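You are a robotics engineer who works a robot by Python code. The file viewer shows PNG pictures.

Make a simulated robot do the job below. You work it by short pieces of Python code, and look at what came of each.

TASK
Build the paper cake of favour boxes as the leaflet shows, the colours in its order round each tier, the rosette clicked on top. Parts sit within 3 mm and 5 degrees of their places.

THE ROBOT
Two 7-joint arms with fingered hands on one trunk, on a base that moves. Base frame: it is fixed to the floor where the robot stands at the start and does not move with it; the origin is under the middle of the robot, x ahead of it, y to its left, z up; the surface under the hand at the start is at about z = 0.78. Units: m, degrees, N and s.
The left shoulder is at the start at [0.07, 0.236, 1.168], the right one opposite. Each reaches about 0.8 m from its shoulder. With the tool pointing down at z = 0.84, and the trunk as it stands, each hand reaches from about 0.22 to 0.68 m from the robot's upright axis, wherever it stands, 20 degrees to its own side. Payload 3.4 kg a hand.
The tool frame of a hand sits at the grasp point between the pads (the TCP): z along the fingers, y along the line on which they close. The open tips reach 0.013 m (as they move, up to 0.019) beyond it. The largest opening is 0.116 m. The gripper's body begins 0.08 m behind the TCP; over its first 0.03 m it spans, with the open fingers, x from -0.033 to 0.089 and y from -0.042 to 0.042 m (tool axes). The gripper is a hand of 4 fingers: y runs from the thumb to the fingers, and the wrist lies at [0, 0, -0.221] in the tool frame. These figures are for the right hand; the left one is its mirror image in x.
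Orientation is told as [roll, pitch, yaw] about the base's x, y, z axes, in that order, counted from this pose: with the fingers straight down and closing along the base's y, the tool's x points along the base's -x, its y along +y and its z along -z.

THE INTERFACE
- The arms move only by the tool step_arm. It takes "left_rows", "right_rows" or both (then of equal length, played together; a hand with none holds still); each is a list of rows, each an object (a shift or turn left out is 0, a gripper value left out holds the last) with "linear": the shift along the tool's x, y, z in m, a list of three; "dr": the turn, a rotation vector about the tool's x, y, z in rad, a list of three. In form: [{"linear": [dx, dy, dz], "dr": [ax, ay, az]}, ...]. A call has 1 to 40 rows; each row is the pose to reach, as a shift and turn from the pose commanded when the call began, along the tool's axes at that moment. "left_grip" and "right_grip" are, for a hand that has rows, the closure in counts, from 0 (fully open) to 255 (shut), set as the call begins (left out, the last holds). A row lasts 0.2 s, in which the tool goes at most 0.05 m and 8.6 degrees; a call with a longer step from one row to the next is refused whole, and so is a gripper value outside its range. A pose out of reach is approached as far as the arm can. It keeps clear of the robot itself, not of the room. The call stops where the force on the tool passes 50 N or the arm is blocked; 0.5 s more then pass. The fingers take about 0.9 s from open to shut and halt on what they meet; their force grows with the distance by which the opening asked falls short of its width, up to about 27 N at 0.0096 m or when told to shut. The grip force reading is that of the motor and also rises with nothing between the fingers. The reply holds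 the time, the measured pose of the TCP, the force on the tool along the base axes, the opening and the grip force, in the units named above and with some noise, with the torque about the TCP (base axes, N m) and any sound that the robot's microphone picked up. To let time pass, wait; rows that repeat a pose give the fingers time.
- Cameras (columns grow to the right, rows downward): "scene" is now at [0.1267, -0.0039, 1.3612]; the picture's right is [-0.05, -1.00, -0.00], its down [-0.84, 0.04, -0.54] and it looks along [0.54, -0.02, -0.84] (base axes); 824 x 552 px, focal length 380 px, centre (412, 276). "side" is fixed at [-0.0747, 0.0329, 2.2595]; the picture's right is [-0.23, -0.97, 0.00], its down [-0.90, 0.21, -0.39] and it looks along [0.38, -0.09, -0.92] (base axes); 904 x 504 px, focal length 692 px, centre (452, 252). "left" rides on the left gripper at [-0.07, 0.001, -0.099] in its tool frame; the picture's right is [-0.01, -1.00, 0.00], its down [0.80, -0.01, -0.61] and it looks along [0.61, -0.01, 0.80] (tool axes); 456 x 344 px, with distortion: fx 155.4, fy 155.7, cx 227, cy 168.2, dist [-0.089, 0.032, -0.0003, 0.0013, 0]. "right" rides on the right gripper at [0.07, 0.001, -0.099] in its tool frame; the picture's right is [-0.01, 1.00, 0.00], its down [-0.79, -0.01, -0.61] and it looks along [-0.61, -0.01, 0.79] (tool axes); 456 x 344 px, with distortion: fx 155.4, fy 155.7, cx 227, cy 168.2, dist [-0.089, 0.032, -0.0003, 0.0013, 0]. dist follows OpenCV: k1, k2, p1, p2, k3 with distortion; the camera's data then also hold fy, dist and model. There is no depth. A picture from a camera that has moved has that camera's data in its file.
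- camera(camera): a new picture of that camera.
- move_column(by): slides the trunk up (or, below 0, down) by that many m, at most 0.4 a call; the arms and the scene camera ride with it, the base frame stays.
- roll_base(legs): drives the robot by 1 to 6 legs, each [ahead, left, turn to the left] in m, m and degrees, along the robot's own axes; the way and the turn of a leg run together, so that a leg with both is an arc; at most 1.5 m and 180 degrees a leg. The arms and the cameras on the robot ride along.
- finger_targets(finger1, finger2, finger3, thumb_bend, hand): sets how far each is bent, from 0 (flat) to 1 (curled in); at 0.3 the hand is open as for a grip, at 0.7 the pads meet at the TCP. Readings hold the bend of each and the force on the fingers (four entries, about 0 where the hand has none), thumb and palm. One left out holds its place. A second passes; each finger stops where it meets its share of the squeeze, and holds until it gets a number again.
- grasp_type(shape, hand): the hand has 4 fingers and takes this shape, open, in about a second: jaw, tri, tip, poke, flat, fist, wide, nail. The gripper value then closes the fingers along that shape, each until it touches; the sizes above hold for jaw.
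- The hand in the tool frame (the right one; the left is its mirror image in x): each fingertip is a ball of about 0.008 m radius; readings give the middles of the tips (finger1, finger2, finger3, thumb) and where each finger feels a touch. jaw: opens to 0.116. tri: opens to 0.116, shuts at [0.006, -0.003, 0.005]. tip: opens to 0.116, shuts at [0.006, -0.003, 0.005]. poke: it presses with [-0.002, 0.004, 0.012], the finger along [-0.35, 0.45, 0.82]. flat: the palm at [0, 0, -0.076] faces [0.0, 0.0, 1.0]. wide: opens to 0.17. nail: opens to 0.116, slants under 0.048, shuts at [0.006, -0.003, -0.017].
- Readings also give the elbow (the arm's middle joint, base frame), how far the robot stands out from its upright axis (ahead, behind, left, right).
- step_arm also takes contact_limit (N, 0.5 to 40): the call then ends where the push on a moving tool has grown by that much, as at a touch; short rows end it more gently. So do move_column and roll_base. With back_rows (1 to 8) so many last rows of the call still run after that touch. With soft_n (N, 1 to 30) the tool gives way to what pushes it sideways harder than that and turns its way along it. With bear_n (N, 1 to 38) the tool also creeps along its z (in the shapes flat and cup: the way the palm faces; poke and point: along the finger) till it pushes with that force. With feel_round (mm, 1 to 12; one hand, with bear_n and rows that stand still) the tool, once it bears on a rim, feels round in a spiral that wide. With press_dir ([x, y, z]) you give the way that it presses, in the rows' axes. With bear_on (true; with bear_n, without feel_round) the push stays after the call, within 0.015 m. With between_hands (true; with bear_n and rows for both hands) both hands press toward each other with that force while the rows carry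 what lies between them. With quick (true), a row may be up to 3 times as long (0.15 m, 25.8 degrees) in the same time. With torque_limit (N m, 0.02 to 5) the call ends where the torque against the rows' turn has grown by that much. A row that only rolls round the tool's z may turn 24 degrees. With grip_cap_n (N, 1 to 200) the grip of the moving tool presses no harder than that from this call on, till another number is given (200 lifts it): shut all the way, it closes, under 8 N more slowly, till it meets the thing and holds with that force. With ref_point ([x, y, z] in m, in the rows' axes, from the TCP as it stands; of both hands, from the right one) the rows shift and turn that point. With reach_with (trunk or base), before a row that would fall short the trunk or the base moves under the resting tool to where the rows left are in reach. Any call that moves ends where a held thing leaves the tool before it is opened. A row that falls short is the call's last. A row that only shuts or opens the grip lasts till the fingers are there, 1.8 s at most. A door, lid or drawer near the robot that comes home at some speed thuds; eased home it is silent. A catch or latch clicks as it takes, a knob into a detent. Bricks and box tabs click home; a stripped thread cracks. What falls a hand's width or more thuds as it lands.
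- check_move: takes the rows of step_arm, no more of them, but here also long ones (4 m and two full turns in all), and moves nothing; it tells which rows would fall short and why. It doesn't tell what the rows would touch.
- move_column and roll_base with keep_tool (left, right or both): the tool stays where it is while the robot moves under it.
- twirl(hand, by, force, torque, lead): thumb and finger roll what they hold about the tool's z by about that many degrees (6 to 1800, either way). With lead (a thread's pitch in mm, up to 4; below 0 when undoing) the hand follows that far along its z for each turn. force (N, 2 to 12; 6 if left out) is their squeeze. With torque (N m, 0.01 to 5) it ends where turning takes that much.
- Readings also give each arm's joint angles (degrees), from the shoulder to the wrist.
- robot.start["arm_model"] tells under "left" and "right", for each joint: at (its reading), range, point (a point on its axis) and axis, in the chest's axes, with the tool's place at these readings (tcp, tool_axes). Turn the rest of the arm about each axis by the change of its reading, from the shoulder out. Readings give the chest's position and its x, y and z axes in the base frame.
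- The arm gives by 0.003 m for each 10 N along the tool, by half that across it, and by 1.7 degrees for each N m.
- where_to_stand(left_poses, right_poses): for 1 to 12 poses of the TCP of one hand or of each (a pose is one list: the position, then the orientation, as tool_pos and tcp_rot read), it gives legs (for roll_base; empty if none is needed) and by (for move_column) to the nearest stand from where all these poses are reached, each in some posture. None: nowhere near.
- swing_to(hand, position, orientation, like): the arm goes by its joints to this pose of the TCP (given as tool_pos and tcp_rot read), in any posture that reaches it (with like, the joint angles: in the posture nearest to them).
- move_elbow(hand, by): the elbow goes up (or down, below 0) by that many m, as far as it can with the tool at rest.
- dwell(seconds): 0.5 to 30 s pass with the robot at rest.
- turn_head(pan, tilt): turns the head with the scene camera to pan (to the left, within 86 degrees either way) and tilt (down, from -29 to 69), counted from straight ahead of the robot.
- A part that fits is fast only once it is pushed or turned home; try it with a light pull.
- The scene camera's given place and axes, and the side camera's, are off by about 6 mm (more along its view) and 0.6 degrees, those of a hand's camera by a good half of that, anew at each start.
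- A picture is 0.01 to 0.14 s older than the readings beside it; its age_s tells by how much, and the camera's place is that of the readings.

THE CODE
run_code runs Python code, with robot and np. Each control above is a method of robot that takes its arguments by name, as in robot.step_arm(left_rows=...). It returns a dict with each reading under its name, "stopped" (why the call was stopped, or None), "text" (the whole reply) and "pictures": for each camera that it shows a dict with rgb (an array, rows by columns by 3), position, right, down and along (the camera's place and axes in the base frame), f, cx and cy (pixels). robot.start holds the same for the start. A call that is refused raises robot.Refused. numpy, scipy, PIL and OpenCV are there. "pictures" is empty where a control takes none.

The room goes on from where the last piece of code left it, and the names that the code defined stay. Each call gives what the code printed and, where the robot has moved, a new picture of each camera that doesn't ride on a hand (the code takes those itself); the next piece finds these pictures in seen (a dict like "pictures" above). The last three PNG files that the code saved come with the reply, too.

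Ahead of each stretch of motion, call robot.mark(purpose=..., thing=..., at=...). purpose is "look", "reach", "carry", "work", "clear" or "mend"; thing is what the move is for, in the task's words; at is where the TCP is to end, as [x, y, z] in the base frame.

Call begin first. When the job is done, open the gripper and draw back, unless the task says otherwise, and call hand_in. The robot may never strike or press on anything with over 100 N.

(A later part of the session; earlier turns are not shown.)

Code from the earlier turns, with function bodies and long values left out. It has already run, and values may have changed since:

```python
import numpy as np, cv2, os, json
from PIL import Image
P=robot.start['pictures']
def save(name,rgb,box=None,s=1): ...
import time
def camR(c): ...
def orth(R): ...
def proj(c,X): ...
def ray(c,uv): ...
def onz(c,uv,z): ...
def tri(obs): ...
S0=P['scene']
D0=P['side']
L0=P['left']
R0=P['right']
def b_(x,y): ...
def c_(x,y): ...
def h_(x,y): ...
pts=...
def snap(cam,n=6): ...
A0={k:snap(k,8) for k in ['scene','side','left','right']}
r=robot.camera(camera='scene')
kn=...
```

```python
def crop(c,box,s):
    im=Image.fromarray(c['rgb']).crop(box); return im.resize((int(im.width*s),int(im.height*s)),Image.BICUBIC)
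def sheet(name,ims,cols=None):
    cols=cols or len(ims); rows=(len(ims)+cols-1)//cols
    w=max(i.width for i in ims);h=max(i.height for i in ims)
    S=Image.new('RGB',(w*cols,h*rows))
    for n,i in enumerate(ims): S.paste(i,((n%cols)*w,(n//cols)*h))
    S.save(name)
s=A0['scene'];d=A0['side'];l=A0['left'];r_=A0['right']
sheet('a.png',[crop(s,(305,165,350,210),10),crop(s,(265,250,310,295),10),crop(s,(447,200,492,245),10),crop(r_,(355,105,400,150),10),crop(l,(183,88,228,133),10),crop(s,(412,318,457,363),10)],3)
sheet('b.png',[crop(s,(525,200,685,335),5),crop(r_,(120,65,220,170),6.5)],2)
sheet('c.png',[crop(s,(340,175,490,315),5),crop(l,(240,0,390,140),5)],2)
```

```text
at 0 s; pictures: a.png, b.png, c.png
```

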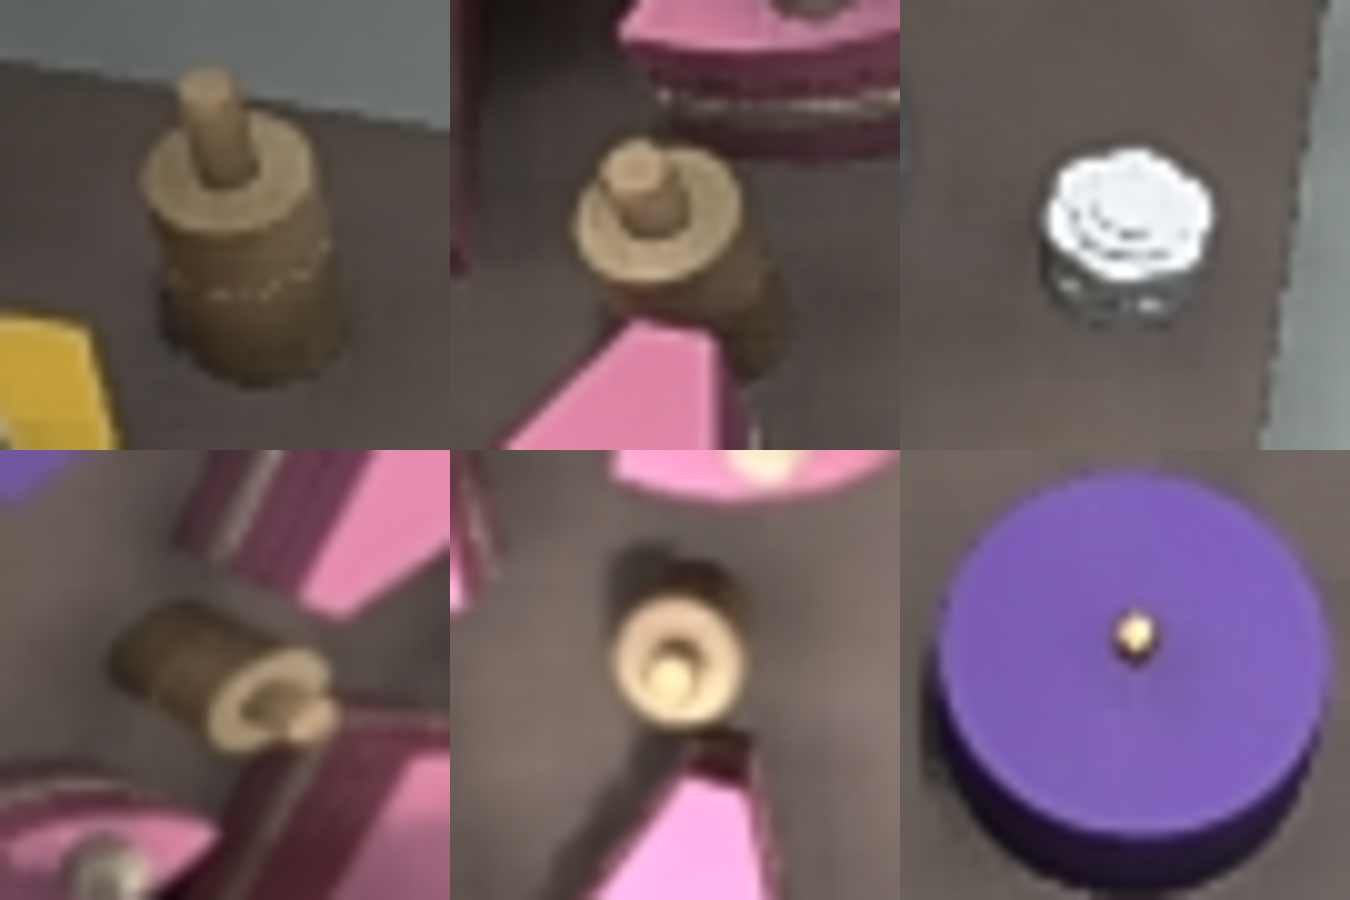

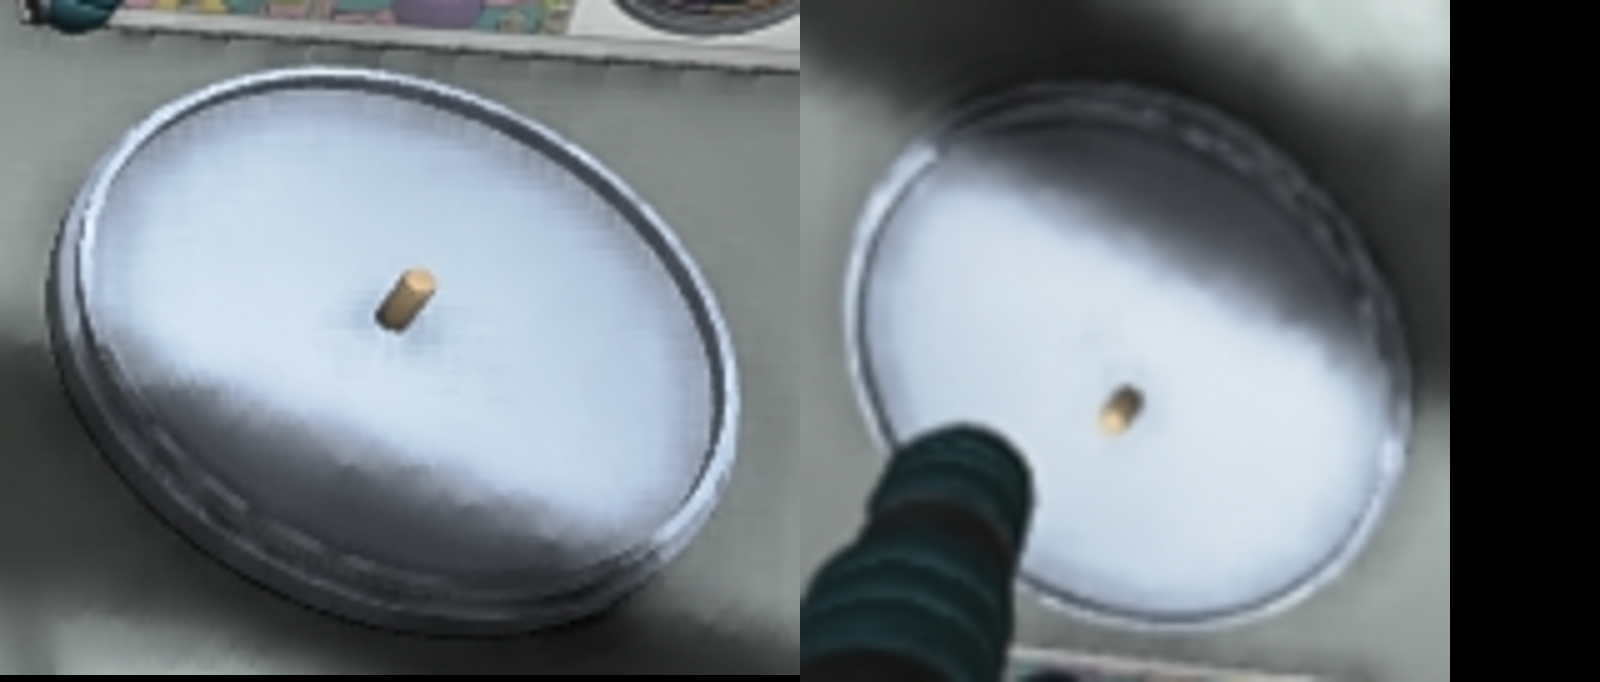

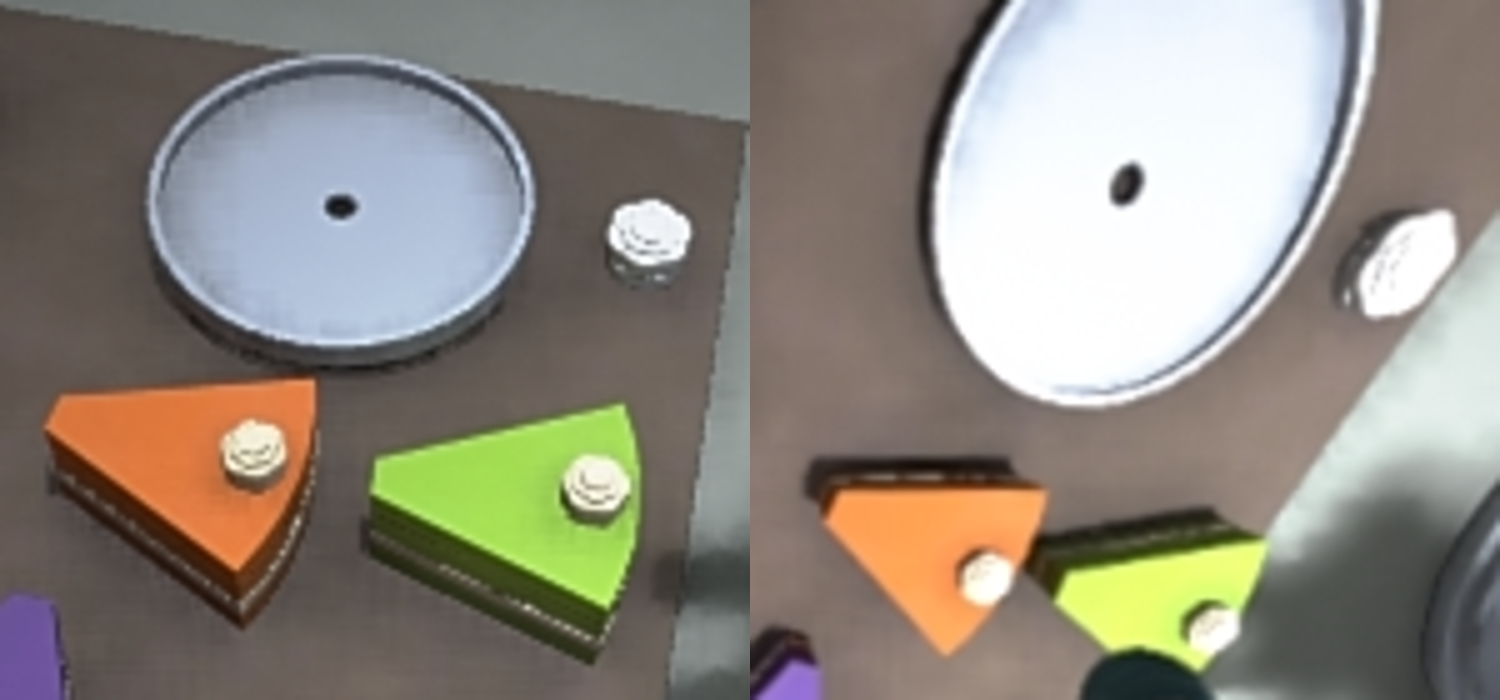

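```python
from scipy.ndimage import map_coordinates, gaussian_filter1d
from PIL import ImageDraw
V={}; PRI={}
def par(n,v,s=None,m=None):
    V[n]=float(v)
    if s is not None: PRI[n]=(float(v if m is None else m),s)
class Tr(dict):
    def __init__(s,d): super().__init__(d); s.used=set()
    def __getitem__(s,k): s.used.add(k); return super().__getitem__(k)
for cam,(st,sr) in {'scene':(0.005,0.008),'side':(0.007,0.008),'left':(0.003,0.005),'right':(0.003,0.005)}.items():
    for a in 'xyz': par(f'{cam}.t{a}',0,st*(1.6 if a=='z' else 1)); par(f'{cam}.r{a}',0,sr)
    par(f'{cam}.f',0,0.002); par(f'{cam}.cx',0,0.4); par(f'{cam}.cy',0,0.4)
PICS={}
def addpic(name,c,objs,mask=None,st=0.0004,sr=0.001):
    c['name']=name; c['objs']=list(objs); c['mask']=mask; c['R']=orth(camR(c)); PICS[name]=c
    if c['cam']!='side':
        for a in 'xyz': par(f'{name}.pt{a}',0,st); par(f'{name}.pr{a}',0,sr)
    return c
def campose(c,v):
    k=c['cam']; t=np.array([v[f'{k}.t{a}'] for a in 'xyz']); r=np.array([v[f'{k}.r{a}'] for a in 'xyz'])
    R=cv2.Rodrigues(r)[0]@c['R']; p=c['position']+t@c['R']
    n=c['name']
    if f'{n}.ptx' in v:
        p=p+np.array([v[f'{n}.pt{a}'] for a in 'xyz']); R=R@cv2.Rodrigues(np.array([v[f'{n}.pr{a}'] for a in 'xyz']))[0].T
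    return p,R
def pj(c,X,v=None,pose=None):
    v=V if v is None else v
    p,R=pose or campose(c,v); k=c['cam']
    Y=(np.atleast_2d(X)-p)@R.T; z=np.maximum(Y[:,2],1e-3); x=Y[:,0]/z; y=Y[:,1]/z
    if 'dist' in c:
        k1,k2,p1,p2,k3=c['dist']; r2=x*x+y*y; d=1+k1*r2+k2*r2*r2
        x,y=x*d+2*p1*x*y+p2*(r2+2*x*x), y*d+p1*(r2+2*y*y)+2*p2*x*y
    f=1+v[f'{k}.f']
    return np.stack([c['f']*f*x+c['cx']+v[f'{k}.cx'],c.get('fy',c['f'])*f*y+c['cy']+v[f'{k}.cy']],1)
def cal(c):
    if 'name' not in c: c['name']='_'; c['R']=orth(camR(c))
    p,R=campose(c,V); k=c['cam']; o=dict(c); o.update(position=p,right=R[0],down=R[1],along=R[2],f=c['f']*(1+V[f'{k}.f']),cx=c['cx']+V[f'{k}.cx'],cy=c['cy']+V[f'{k}.cy'])
    if 'fy' in c: o['fy']=c['fy']*(1+V[f'{k}.f'])
    return o
# objects: name -> type ; pose params name.x .y .z .a (yaw) and optional .tx .ty (tilt about the base axes, at the grip point)
OBJ={}
def addobj(n,typ,x,y,z,a=0,zs=None,tilt=None):
    OBJ[n]={'typ':typ,'z':z if isinstance(z,str) else n+'.z'}
    par(n+'.x',x,0.02);par(n+'.y',y,0.02)
    if typ in 'BS': par(n+'.a',a,0.3)
    if not isinstance(z,str): par(n+'.z',z,zs or 0.01)
    if tilt: par(n+'.tx',0,tilt);par(n+'.ty',0,tilt)
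def opose(n,v):
    o=OBJ[n]; p=np.array([v[n+'.x'],v[n+'.y'],v[o['z']]]); a=v[n+'.a'] if n+'.a' in v else 0.
    R=np.array([[np.cos(a),-np.sin(a),0],[np.sin(a),np.cos(a),0],[0,0,1]])
    if n+'.tx' in v: R=cv2.Rodrigues(np.array([v[n+'.tx'],v[n+'.ty'],0.]))[0]@R
    return p,R
HALF={'B':np.radians(22.5),'S':np.radians(30)}
# wedge frame: origin on the bottom under the knob, +x outward (radial)
def woutline(T,v):
    al=HALF[T]+v[T+'.dal'];R=v[T+'.R'];r0=v[T+'.r0'];g=v[T+'.g'];rk=v[T+'.rk']
    w0=r0*np.tan(al)-g/np.cos(al); be=al-np.arcsin(g/R)
    return R,r0,w0,be,rk
def circ(r,z,n,a0=0,a1=2*np.pi):
    t=a0+(a1-a0)*(np.arange(n)+0.5)/n
    return np.stack([r*np.cos(t),r*np.sin(t),np.full(n,z)],1),np.stack([-np.sin(t),np.cos(t),0*t],1)
def line(a,b,n,m=0.1):
    a=np.array(a,float);b=np.array(b,float);t=np.linspace(m,1-m,n)[:,None]
    return a+(b-a)*t,np.tile((b-a)/np.linalg.norm(b-a),(n,1))
def sil(r,z0,z1,cl,n=5):
    d=np.hypot(cl[0],cl[1]);a=np.arctan2(cl[1],cl[0]);b=np.arccos(min(1,r/max(d,1e-6)))
    L=[line([r*np.cos(a+s*b),r*np.sin(a+s*b),z0],[r*np.cos(a+s*b),r*np.sin(a+s*b),z1],n,0.15) for s in(-1,1)]
    return np.vstack([q[0] for q in L]),np.vstack([q[1] for q in L])
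def curves(n,v,cl):
    T=OBJ[n]['typ']; C=[]
    if T in('B','S'):
        R,r0,w0,be,rk=woutline(T,v);h=v[T+'.h']
        for s in(-1,1): C.append((*line([r0-rk,s*w0,h],[R*np.cos(be)-rk,s*R*np.sin(be),h],16,0.06),1))
        C.append((*line([r0-rk,-w0,h],[r0-rk,w0,h],3,0.3),1))
        X,t=circ(R,h,14,-be*0.93,be*0.93); C.append((X-[rk,0,0],t,1))
        for s in(-1,1):
            C.append((*line([r0-rk,s*w0,0],[R*np.cos(be)-rk,s*R*np.sin(be),0],6,0.1),0.3))
        X,t=circ(R,0,6,-be*0.9,be*0.9); C.append((X-[rk,0,0],t,0.3))
        C.append((*circ(v[T+'.kr'],h+v[T+'.kh'],12),0.3))
    elif T in('colF','colN','box'):
        r=v[T+'.r'];h=v[T+'.h'];C.append((*circ(r,h,20 if T!='box' else 36),1));C.append((*circ(r,0,20),0.5));C.append((*sil(r,0,h,cl),0.7))
        C.append((*circ(v[T+'.pr'],h+v[T+'.ph'],8),0.5));C.append((*sil(v[T+'.pr'],h,h+v[T+'.ph'],cl,3),0.4))
    elif T=='ros':
        r=v[T+'.r'];h=v[T+'.h'];C.append((*circ(r,h,20),0.5));C.append((*circ(r,0,20),0.4));C.append((*sil(r,0,h,cl,3),0.4))
    elif T=='sp':
        C.append((*circ(v['sp.ro'],v['sp.h'],60),1));C.append((*circ(v['sp.ri'],v['sp.h'],60),0.7));C.append((*circ(v['sp.ri'],v['sp.f'],60),0.5));C.append((*circ(v['sp.ro'],0,60),0.4));C.append((*circ(v['sp.hr'],v['sp.f'],12),0.7))
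    elif T=='bp':
        C.append((*circ(v['bp.ro'],v['bp.h'],80),1));C.append((*circ(v['bp.ri'],v['bp.h'],80),0.7));C.append((*circ(v['bp.ri'],0,80),0.5))
        C.append((*circ(v['bp.pr'],v['bp.ph'],8),0.6));C.append((*sil(v['bp.pr'],0,v['bp.ph'],cl,4),0.6));C.append((*circ(v['bp.pr'],0,8),0.5))
    elif T=='mat':
        p=[[v[f'mat.{i}x'],v[f'mat.{i}y'],0] for i in range(4)]
        for i in range(4): C.append((*line(p[i],p[(i+1)%4],30,0.02),0.4))
    return np.vstack([c[0] for c in C]),np.vstack([c[1] for c in C]),np.concatenate([np.full(len(c[0]),c[2]) for c in C]),np.concatenate([np.full(len(c[0]),i) for i,c in enumerate(C)])
def inside(n,X,e=0.0004):
    T=OBJ[n]['typ']; p,R=opose(n,V); Y=(X-p)@R; x,y,z=Y.T; r=np.hypot(x,y); v=V
    cyl=lambda rr,z0,z1:(r<rr-e)&(z>z0+e)&(z<z1-e)
    if T in('B','S'):
        Ro,r0,w0,be,rk=woutline(T,v);al=HALF[T]+v[T+'.dal'];h=v[T+'.h'];xx=x+rk
        return ((np.hypot(xx,y)<Ro-e)&(xx>r0+e)&(np.abs(y)<w0+(xx-r0)*np.tan(al)-e)&(z>e-0.003)&(z<h-e))|cyl(v[T+'.kr'],h-0.001,h+v[T+'.kh'])
    if T in('colF','colN','box'): return cyl(v[T+'.r'],-0.003,v[T+'.h'])|cyl(v[T+'.pr'],0,v[T+'.h']+v[T+'.ph'])
    if T=='ros': return cyl(v['ros.r'],-0.003,v['ros.h'])
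    if T=='sp': return (cyl(v['sp.ro'],-0.003,v['sp.f'])&(r>v['sp.hr']+e))|(cyl(v['sp.ro'],0,v['sp.h'])&(r>v['sp.ri']+e))
    if T=='bp': return cyl(v['bp.ro'],-0.02,0)|(cyl(v['bp.ro'],-0.01,v['bp.h'])&(r>v['bp.ri']+e))|cyl(v['bp.pr'],-0.01,v['bp.ph'])
    return np.zeros(len(X),bool)
def wpts(c,n,v,pose=None):
    pose=pose or campose(c,v); p,R=opose(n,v); X,t,w,ci=curves(n,v,(pose[0]-p)@R)
    return X@R.T+p,t@R.T,w,ci
def visible(c,X):
    cp=campose(c,V)[0]; D=cp-X; L=np.linalg.norm(D,axis=1,keepdims=True); D=D/L
    s=np.concatenate([np.arange(0.001,0.012,0.001),np.arange(0.012,0.15,0.002)])
    Q=(X[:,None,:]+D[:,None,:]*np.minimum(s[None,:,None],L[:,None,:])).reshape(-1,3); occ=np.zeros(len(Q),bool)
    for m in c['objs']:
        if OBJ[m]['typ']=='mat': continue
        near=np.hypot(Q[:,0]-V[m+'.x'],Q[:,1]-V[m+'.y'])<0.125
        if near.any(): occ[near]|=inside(m,Q[near])
    return ~occ.reshape(len(X),-1).any(1)
def measure(c,n,win=2.0,gmin=5):
    X,t,w,ci=wpts(c,n,V); u=pj(c,X); tt=pj(c,X+t*1e-4)-u; tl=np.linalg.norm(tt,axis=1,keepdims=True); tt=tt/np.maximum(tl,1e-9); nn=np.stack([-tt[:,1],tt[:,0]],1)
    H,W=c['img'].shape[:2]; p,R=campose(c,V); Y=(X-p)@R.T
    ok=(u[:,0]>4)&(u[:,0]<W-4)&(u[:,1]>4)&(u[:,1]<H-4)&(Y[:,2]>0.02)&(np.hypot(Y[:,0],Y[:,1])<2.2*Y[:,2])
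    if c['mask'] is not None: ok&=~c['mask'][np.clip(u[:,1].astype(int),0,H-1),np.clip(u[:,0].astype(int),0,W-1)]
    if ok.any(): ok[ok]=visible(c,X[ok])
    i=np.where(ok)[0]
    if len(i)==0: return None
    s=np.arange(-win-1.5,win+1.51,0.25)
    Q=u[i,None,None,:]+nn[i,None,None,:]*s[None,:,None,None]+tt[i,None,None,:]*np.array([-0.8,0,0.8])[None,None,:,None]-0.5
    prof=np.stack([map_coordinates(c['img'][...,k],[Q[...,1],Q[...,0]],order=1,mode='nearest').mean(2) for k in range(3)],-1)
    G=np.linalg.norm(gaussian_filter1d(prof,2.0,axis=1,order=1,mode='nearest'),axis=2)*4
    pk=np.zeros_like(G,bool); pk[:,1:-1]=(G[:,1:-1]>=G[:,:-2])&(G[:,1:-1]>G[:,2:]); pk&=(np.abs(s)<=win)[None]
    sc=np.where(pk,G*np.exp(-0.5*(s/(win*0.6))**2),0); j=np.clip(sc.argmax(1),1,len(s)-2); k=np.arange(len(i)); g=G[k,j]
    den=G[k,j-1]-2*g+G[k,j+1]; d=s[j]+0.25*np.where(den<0,0.5*(G[k,j-1]-G[k,j+1])/np.minimum(den,-1e-9),0)
    good=(sc.max(1)>0)&(g>gmin); i=i[good]
    if len(i)==0: return None
    return dict(c=c,n=n,i=i,q=u[i]+nn[i]*d[good,None],nn=nn[i],w=w[i]*np.minimum(1,g[good]/25)**0.5,ci=ci[i])
def bres(b,v):
    pose=campose(b['c'],v); X=wpts(b['c'],b['n'],v,pose)[0][b['i']]
    return ((pj(b['c'],X,v,pose)-b['q'])*b['nn']).sum(1)
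EXTRA=[]  # functions v -> residual vector (already scaled)
def solve(blocks,free,iters=3,sig=0.35,extra=()):
    free=[f for f in free]; ix={f:i for i,f in enumerate(free)}; N=len(free)
    for it in range(iters):
        Hh=np.zeros((N,N));g=np.zeros(N)
        for b in list(blocks)+list(extra):
            fn=(lambda v:np.atleast_1d(b(v))) if callable(b) else (lambda v:bres(b,v))
            tr=Tr(V); r=fn(tr); us=[k for k in tr.used if k in ix]
            if not us: continue
            v=dict(V); J=np.zeros((len(r),len(us)))
            for j,k in enumerate(us):
                v[k]+=1e-5; J[:,j]=(fn(v)-r)/1e-5; v[k]=V[k]
            w=np.ones(len(r)) if callable(b) else (b['w']/sig)**2/(1+(r/(1.3*sig))**2)
            id_=[ix[k] for k in us]; Hh[np.ix_(id_,id_)]+=J.T@(J*w[:,None]); g[id_]+=J.T@(w*r)
        for k,i in ix.items():
            m,s=PRI.get(k,(V[k],0.05)); Hh[i,i]+=1/s**2; g[i]+=(V[k]-m)/s**2
        dx=-np.linalg.solve(Hh,g)
        for k,i in ix.items(): V[k]+=dx[i]
    return dict(zip(free,np.sqrt(np.diag(np.linalg.inv(Hh)))))
def fit(pics,free,wins=(3,2,1.5),objs=None,extra=(),iters=3):
    for w in wins:
        B=[measure(PICS[p],n,w) for p in pics for n in PICS[p]['objs'] if objs is None or n in objs]; B=[b for b in B if b]
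        sd=solve(B,free,iters,sig=0.35*max(1,w/1.5),extra=extra)
    return sd,B
def stats(B):
    o={}
    for b in B: o.setdefault(b['c']['name'],[]).extend(bres(b,V)[b['w']>0.6])
    return {k:(len(x),round(float(np.median(np.abs(x))*1.48),2)) for k,x in o.items() if len(x)}
def overlay(c,box=None,s=4,B=None,objs=None):
    H,W=c['rgb'].shape[:2]; box=box or (0,0,W,H); im=crop(c,box,s); d=ImageDraw.Draw(im)
    for n in objs or c['objs']:
        X=wpts(c,n,V)[0]; X=X[visible(c,X)]
        if len(X)==0: continue
        for u in (pj(c,X)-box[:2])*s: d.ellipse([u[0]-1.2,u[1]-1.2,u[0]+1.2,u[1]+1.2],fill=(255,0,0))
    for b in B or []:
        if b['c'] is c:
            for u in (b['q']-box[:2])*s: d.ellipse([u[0]-0.8,u[1]-0.8,u[0]+0.8,u[1]+0.8],fill=(0,255,0))
    return im
def polymask(c,polys):
    m=np.zeros(c['rgb'].shape[:2],np.uint8)
    for p in polys: cv2.fillPoly(m,[np.array(p,np.int32)],1)
    return m.astype(bool)
def names(*pre): return [k for k in V if any(k.startswith(p+'.') for p in pre)]
# first: camera errors from the hand-picked points
for k,c in A0.items(): addpic('A'+k,c,[])
cm={id(S0):A0['scene'],id(D0):A0['side'],id(L0):A0['left'],id(R0):A0['right']}
ex=[]
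for k,o in pts.items():
    X=tri(o)[0]
    for a,x in zip('xyz',X): par(f'pt_{k}.{a}',x,0.05)
    for c,uv in o: ex.append(lambda v,c=cm[id(c)],uv=uv,k=k:(pj(c,[v[f'pt_{k}.{a}'] for a in 'xyz'],v)[0]-uv)/0.5)
CAMP=names('scene','side','left','right')
sd=solve([],CAMP+[k for k in V if k.startswith('pt_')],4,extra=ex)
print({k:round(V[k],4) for k in CAMP})
for k in pts: print(k,[round(V[f'pt_{k}.{a}'],4) for a in 'xyz'])
print(np.abs(np.concatenate([e(V) for e in ex])*0.5).mean())
sc=cal(A0['scene'])
print('B',onz(sc,[b_(1259,417),b_(1247,564),b_(1078,458),b_(1077,478)],0.832))
print('S',onz(sc,[b_(609,258),b_(738,283),b_(690,204),b_(714,207)],0.826))
print('mat',onz(sc,[b_(1246,909),b_(1348,213),b_(42,654)],0.788), onz(cal(A0['side']),c_(79,68),0.788))
print('bp',onz(sc,[[525+400/5,200+300/5+3],[525+330/5,200+68/5],[525+738/5,200+400/5],[525+78/5,200+240/5]],0.815))
print('sp',onz(sc,[b_(918,270),b_(1195,270),b_(1055,165),b_(1055,378)],0.80))
```

```text
{'scene.tx': np.float64(0.0022), 'scene.rx': np.float64(0.0045), 'scene.ty': np.float64(0.0008), 'scene.ry': np.float64(-0.004), 'scene.tz': np.float64(0.0036), 'scene.rz': np.float64(-0.0081), 'scene.f': np.float64(0.0002), 'scene.cx': np.float64(-0.0498), 'scene.cy': np.float64(-0.029), 'side.tx': np.float64(0.0012), 'side.rx': np.float64(-0.0002), 'side.ty': np.float64(-0.0015), 'side.ry': np.float64(0.0014), 'side.tz': np.float64(0.0015), 'side.rz': np.float64(0.0057), 'side.f': np.float64(0.0001), 'side.cx': np.float64(0.0028), 'side.cy': np.float64(0.0019), 'left.tx': np.float64(-0.0011), 'left.rx': np.float64(-0.0014), 'left.ty': np.float64(-0.0004), 'left.ry': np.float64(0.0017), 'left.tz': np.float64(0.0018), 'left.rz': np.float64(0.0018), 'left.f': np.float64(0.0002), 'left.cx': np.float64(0.0596), 'left.cy':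 np.float64(0.0211), 'right.tx': np.float64(0.0001), 'right.rx': np.float64(0.0014), 'right.ty': np.float64(0.0008), 'right.ry': np.float64(0.0025), 'right.tz': np.float64(-0.0032), 'right.rz': np.float64(0.0011), 'right.f': np.float64(-0.0003), 'right.cx': np.float64(-0.0083), 'right.cy': np.float64(-0.0757)}
hole [np.float64(0.6155), np.float64(-0.0251), np.float64(0.8003)]
rosette [np.float64(0.5938), np.float64(-0.1416), np.float64(0.8027)]
pin [np.float64(0.3556), np.float64(-0.0542), np.float64(0.8225)]
matNR [np.float64(0.2788), np.float64(-0.087), np.float64(0.7867)]
matFR [np.float64(0.6622), np.float64(-0.1932), np.float64(0.7873)]
kgreenR [np.float64(0.4576), np.float64(-0.1013), np.float64(0.84)]
kpurpN [np.float64(0.3621), np.float64(0.1018), np.float64(0.8412)]
kpinkN [np.float64(0.3884), np.float64(0.198), np.float64(0.8403)]
colN [np.float64(0.486), np.float64(0.1851), np.float64(0.8361)]
peg [np.float64(0.4869), np.float64(-0.3663), np.float64(0.8191)]
greenRcorner [np.float64(0.4956), np.float64(-0.1155), np.float64(0.8302)]
spink [np.float64(0.532), np.float64(0.1644), np.float64(0.8345)]
0.16597637610023594
B [[ 0.4942 -0.1153  0.832 ]
 [ 0.416  -0.0998  0.832 ]
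 [ 0.4759 -0.0291  0.832 ]
 [ 0.465  -0.028   0.832 ]]
S [[0.6167 0.2042 0.826 ]
 [0.5961 0.1367 0.826 ]
 [0.6524 0.166  0.826 ]
 [0.6495 0.1532 0.826 ]]
mat [[ 0.2785 -0.0869  0.788 ]
 [ 0.6618 -0.1927  0.788 ]
 [ 0.4244  0.4489  0.788 ]] [[0.8104 0.3453 0.788 ]]
bp [[ 0.4774 -0.3581  0.815 ]
 [ 0.5892 -0.3684  0.815 ]
 [ 0.4371 -0.4598  0.815 ]
 [ 0.5153 -0.255   0.815 ]]
sp [[ 0.6226  0.048   0.8   ]
 [ 0.6142 -0.1002  0.8   ]
 [ 0.6966 -0.0293  0.8   ]
 [ 0.5464 -0.0217  0.8   ]]
at 0 s; pictures: none, as the robot has not moved
```

```python
par('mat.z',0.787,0.005)
for T,(R,r0,h,rk,kr,kh) in {'B':(0.106,0.018,0.036,0.086,0.010,0.014),'S':(0.070,0.016,0.032,0.05,0.009,0.013)}.items():
    par(T+'.R',R,0.005);par(T+'.r0',r0,0.005);par(T+'.h',h,0.006);par(T+'.rk',rk,0.006);par(T+'.kr',kr,0.003);par(T+'.kh',kh,0.005);par(T+'.g',0.0005,0.0005);par(T+'.dal',0,0.01)
V['B.h']=0.042;V['B.kh']=0.012;V['S.h']=0.036;V['S.kh']=0.012
for k,v in kn.items():
    if k[0] in 'BS':
        p=onz(sc,b_(*v),0.841 if k[0]=='B' else 0.835)[0]
        a={'Borange2':-101,'Bgreen2':-101,'Spink1':182}.get(k,165)
        addobj(k,k[0],p[0],p[1],'mat.z',np.radians(a))
for k in['colF','colN']:
    for a,x in dict(r=0.0145,h=0.04,pr=0.005,ph=0.018).items(): par(f'{k}.{a}',x,0.008)
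pF=onz(sc,[305+22.8,165+17.0],0.825)[0];pN=onz(sc,[265+20.9,250+21.3],0.825)[0]
addobj('colF','colF',pF[0],pF[1],'mat.z');addobj('colN','colN',pN[0],pN[1],'mat.z')
V['colF.h']=V['colN.h']=0.038;V['colN.ph']=0.012
for a,x in dict(r=0.029,h=0.03,pr=0.0025,ph=0.006).items(): par(f'box.{a}',x,0.008)
addobj('box','box',0.3556,-0.0542,'mat.z')
par('ros.r',0.014,0.005);par('ros.h',0.016,0.006);addobj('ros','ros',0.5938,-0.1416,'mat.z')
for a,x in dict(ro=0.075,ri=0.072,h=0.013,f=0.005,hr=0.006).items(): par(f'sp.{a}',x,0.005)
addobj('sp','sp',0.621,-0.0258,'mat.z')
for a,x in dict(ro=0.111,ri=0.107,h=0.008,pr=0.005,ph=0.02).items(): par(f'bp.{a}',x,0.005)
addobj('bp','bp',0.487,-0.366,0.80)
OBJ['mat']={'typ':'mat','z':'mat.z'};par('mat.x',0);par('mat.y',0)
for i,p in enumerate([(0.2785,-0.0869),(0.6618,-0.1927),(0.8104,0.3453),(0.4244,0.4489)]): par(f'mat.{i}x',p[0],0.01);par(f'mat.{i}y',p[1],0.01)
ALL=list(OBJ)
for k in A0: A0[k]['objs']=list(ALL)
A0['scene']['mask']=polymask(A0['scene'],[[(185,0),(340,0),(340,152),(195,158)],[(520,0),(824,0),(700,208),(520,208)]])
A0['side']['mask']=polymask(A0['side'],[[(150,320),(280,140),(335,150),(372,205),(368,242),(315,226),(300,255),(286,250),(250,270),(240,310),(240,350),(250,400),(150,400)],[(478,230),(515,155),(720,240),(715,300),(600,240),(562,246),(552,268),(482,268)]])
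hm=[[(85,344),(85,165),(112,150),(122,126),(152,126),(165,170),(180,255),(278,255),(290,168),(305,128),(335,128),(365,175),(368,270),(400,344)]]
A0['left']['mask']=polymask(A0['left'],hm);A0['right']['mask']=polymask(A0['right'],hm)
overlay(A0['scene'],(115,140,690,400),2.7).save('a.png')
```

```text
at 0 s; pictures: a.png
```

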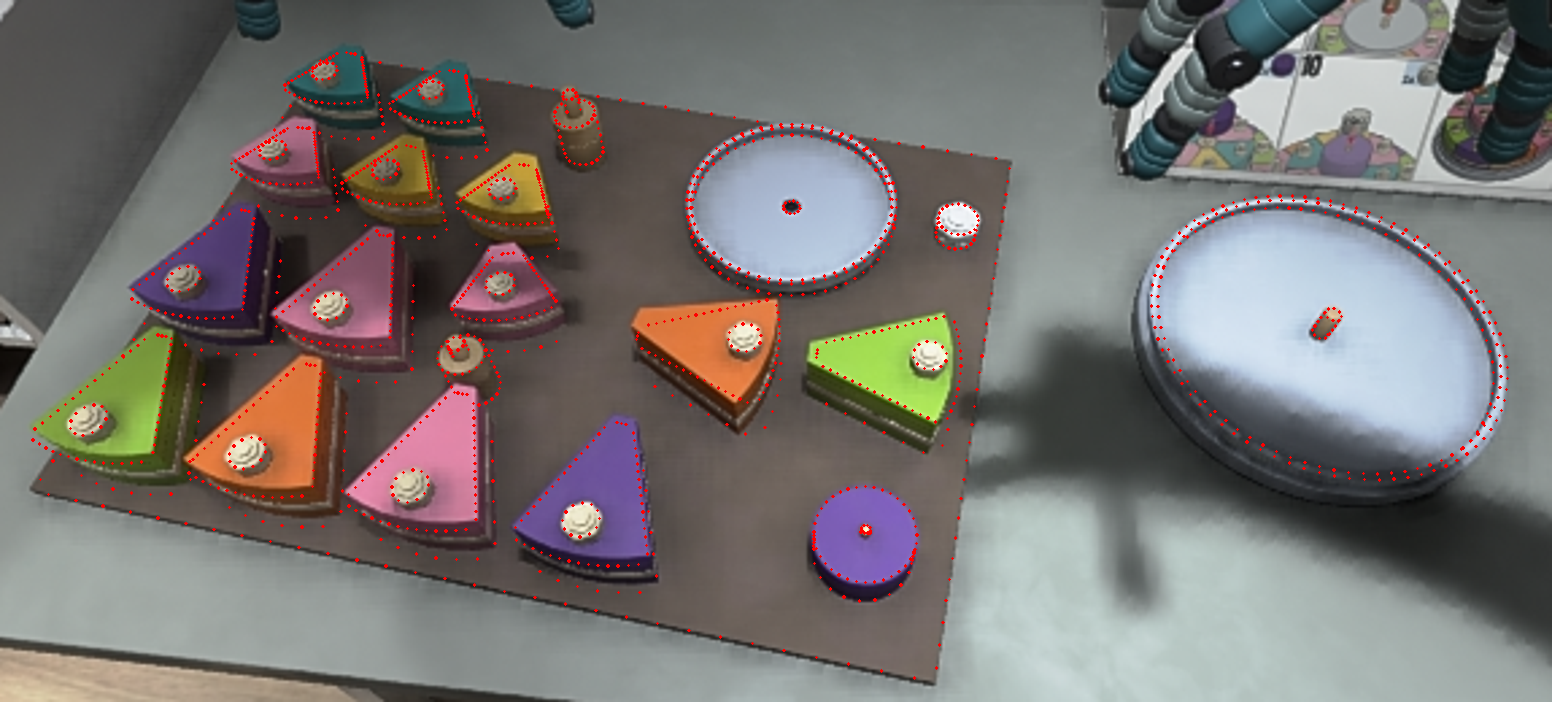

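```python
for k,x in {'B.R':0.104,'B.r0':0.0156,'B.rk':0.0885,'S.R':0.0706,'S.r0':0.0152,'S.rk':0.0545,'B.h':0.042,'S.h':0.036,'B.kh':0.011,'S.kh':0.011}.items(): V[k]=x; PRI[k]=(x,0.005)
for k in ['Borange2','Bgreen2']: V[k+'.a']=np.radians(-101)
WED=[k for k in OBJ if OBJ[k]['typ'] in('B','S')]
AP=['Ascene','Aside','Aleft','Aright']
t0=time.time()
sd,B=fit(AP,[f'{k}.{a}' for k in WED for a in 'xya'],wins=(4,3),objs=WED)
FREE=[k for k in PRI if not k.startswith('pt_')]
sd,B=fit(AP,FREE,wins=(2.5,2,1.5,1.2))
print(time.time()-t0,stats(B))
def show(*pre): print({k:(round(float(V[k])*1000,1),round(float(sd.get(k,0))*1000,1)) for k in names(*pre)})
show('B','S');show('colF','colN');show('box','ros');show('sp','bp','mat');show('scene','side');show('left','right')
overlay(A0['scene'],(115,140,400,400),5,B).save('a.png');overlay(A0['scene'],(350,170,690,400),4.5,B).save('b.png');overlay(A0['left'],(80,0,456,190),4,B).save('c.png')
```

```text
33.84912824630737 {'Ascene': (1038, 0.15), 'Aside': (671, 0.17), 'Aleft': (661, 0.14), 'Aright': (706, 0.18)}
{'B.R': (105.7, 1.1), 'B.r0': (17.6, 1.0), 'B.h': (41.9, 0.4), 'B.rk': (90.4, 1.1), 'B.kr': (10.6, 0.2), 'B.kh': (10.4, 0.3), 'B.g': (0.4, 0.4), 'B.dal': (0.7, 1.1), 'S.R': (68.5, 0.9), 'S.r0': (14.4, 0.9), 'S.h': (35.8, 0.4), 'S.rk': (55.0, 0.9), 'S.kr': (8.5, 0.2), 'S.kh': (9.9, 0.5), 'S.g': (0.3, 0.4), 'S.dal': (-1.1, 2.7)}
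{'colF.r': (16.4, 0.2), 'colF.h': (43.1, 1.0), 'colF.pr': (5.0, 0.5), 'colF.ph': (21.3, 0.9), 'colN.r': (13.4, 0.1), 'colN.h': (37.2, 0.4), 'colN.pr': (4.7, 0.3), 'colN.ph': (13.8, 0.7), 'colF.x': (684.9, 2.4), 'colF.y': (126.6, 1.9), 'colN.x': (485.0, 1.9), 'colN.y': (185.3, 1.9)}
{'box.r': (29.6, 0.2), 'box.h': (27.5, 0.4), 'box.pr': (2.0, 0.2), 'box.ph': (7.1, 1.0), 'box.x': (355.9, 1.9), 'box.y': (-54.3, 1.7), 'ros.r': (15.4, 0.2), 'ros.h': (16.7, 0.6), 'ros.x': (592.4, 2.0), 'ros.y': (-141.8, 1.9)}
{'mat.z': (787.8, 2.7), 'sp.ro': (73.1, 0.4), 'sp.ri': (72.8, 0.4), 'sp.h': (16.3, 0.4), 'sp.f': (10.0, 0.5), 'sp.hr': (5.8, 0.2), 'sp.x': (617.4, 2.0), 'sp.y': (-25.5, 1.8), 'bp.ro': (111.6, 0.6), 'bp.ri': (107.1, 0.5), 'bp.h': (7.8, 0.3), 'bp.pr': (5.7, 0.2), 'bp.ph': (22.5, 0.7), 'bp.x': (487.9, 2.1), 'bp.y': (-366.8, 2.5), 'bp.z': (797.4, 2.7), 'mat.x': (0.0, 0.0), 'mat.y': (0.0, 0.0), 'mat.0x': (276.5, 2.1), 'mat.0y': (-87.8, 1.8), 'mat.1x': (661.7, 2.3), 'mat.1y': (-194.2, 2.1), 'mat.2x': (810.9, 3.0), 'mat.2y': (344.9, 2.7), 'mat.3x': (424.1, 2.2), 'mat.3y': (451.2, 2.9)}
{'scene.tx': (1.7, 1.9), 'scene.rx': (0.9, 1.6), 'scene.ty': (2.5, 2.0), 'scene.ry': (-5.2, 1.9), 'scene.tz': (4.3, 3.1), 'scene.rz': (-8.5, 2.5), 'scene.f': (-0.6, 1.8), 'scene.cx': (35.9, 306.9), 'scene.cy': (-128.7, 371.4), 'side.tx': (0.0, 3.1), 'side.rx': (6.1, 1.8), 'side.ty': (-11.5, 3.0), 'side.ry': (0.4, 2.0), 'side.tz': (2.7, 6.9), 'side.rz': (6.6, 2.6), 'side.f': (0.8, 1.9), 'side.cx': (83.0, 392.1), 'side.cy': (45.5, 396.5)}
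{'left.tx': (-0.4, 1.9), 'left.rx': (-8.2, 1.9), 'left.ty': (0.9, 2.1), 'left.ry': (3.2, 2.0), 'left.tz': (2.1, 2.3), 'left.rz': (1.6, 2.4), 'left.f': (0.6, 1.7), 'left.cx': (3.0, 222.7), 'left.cy': (-15.7, 289.9), 'right.tx': (0.4, 2.0), 'right.rx': (1.1, 2.0), 'right.ty': (-0.3, 2.0), 'right.ry': (1.5, 1.9), 'right.tz': (-1.9, 2.4), 'right.rz': (3.2, 2.4), 'right.f': (-0.8, 1.6), 'right.cx': (401.9, 237.1), 'right.cy': (-58.5, 266.8)}
at 0 s; pictures: a.png, b.png, c.png
```

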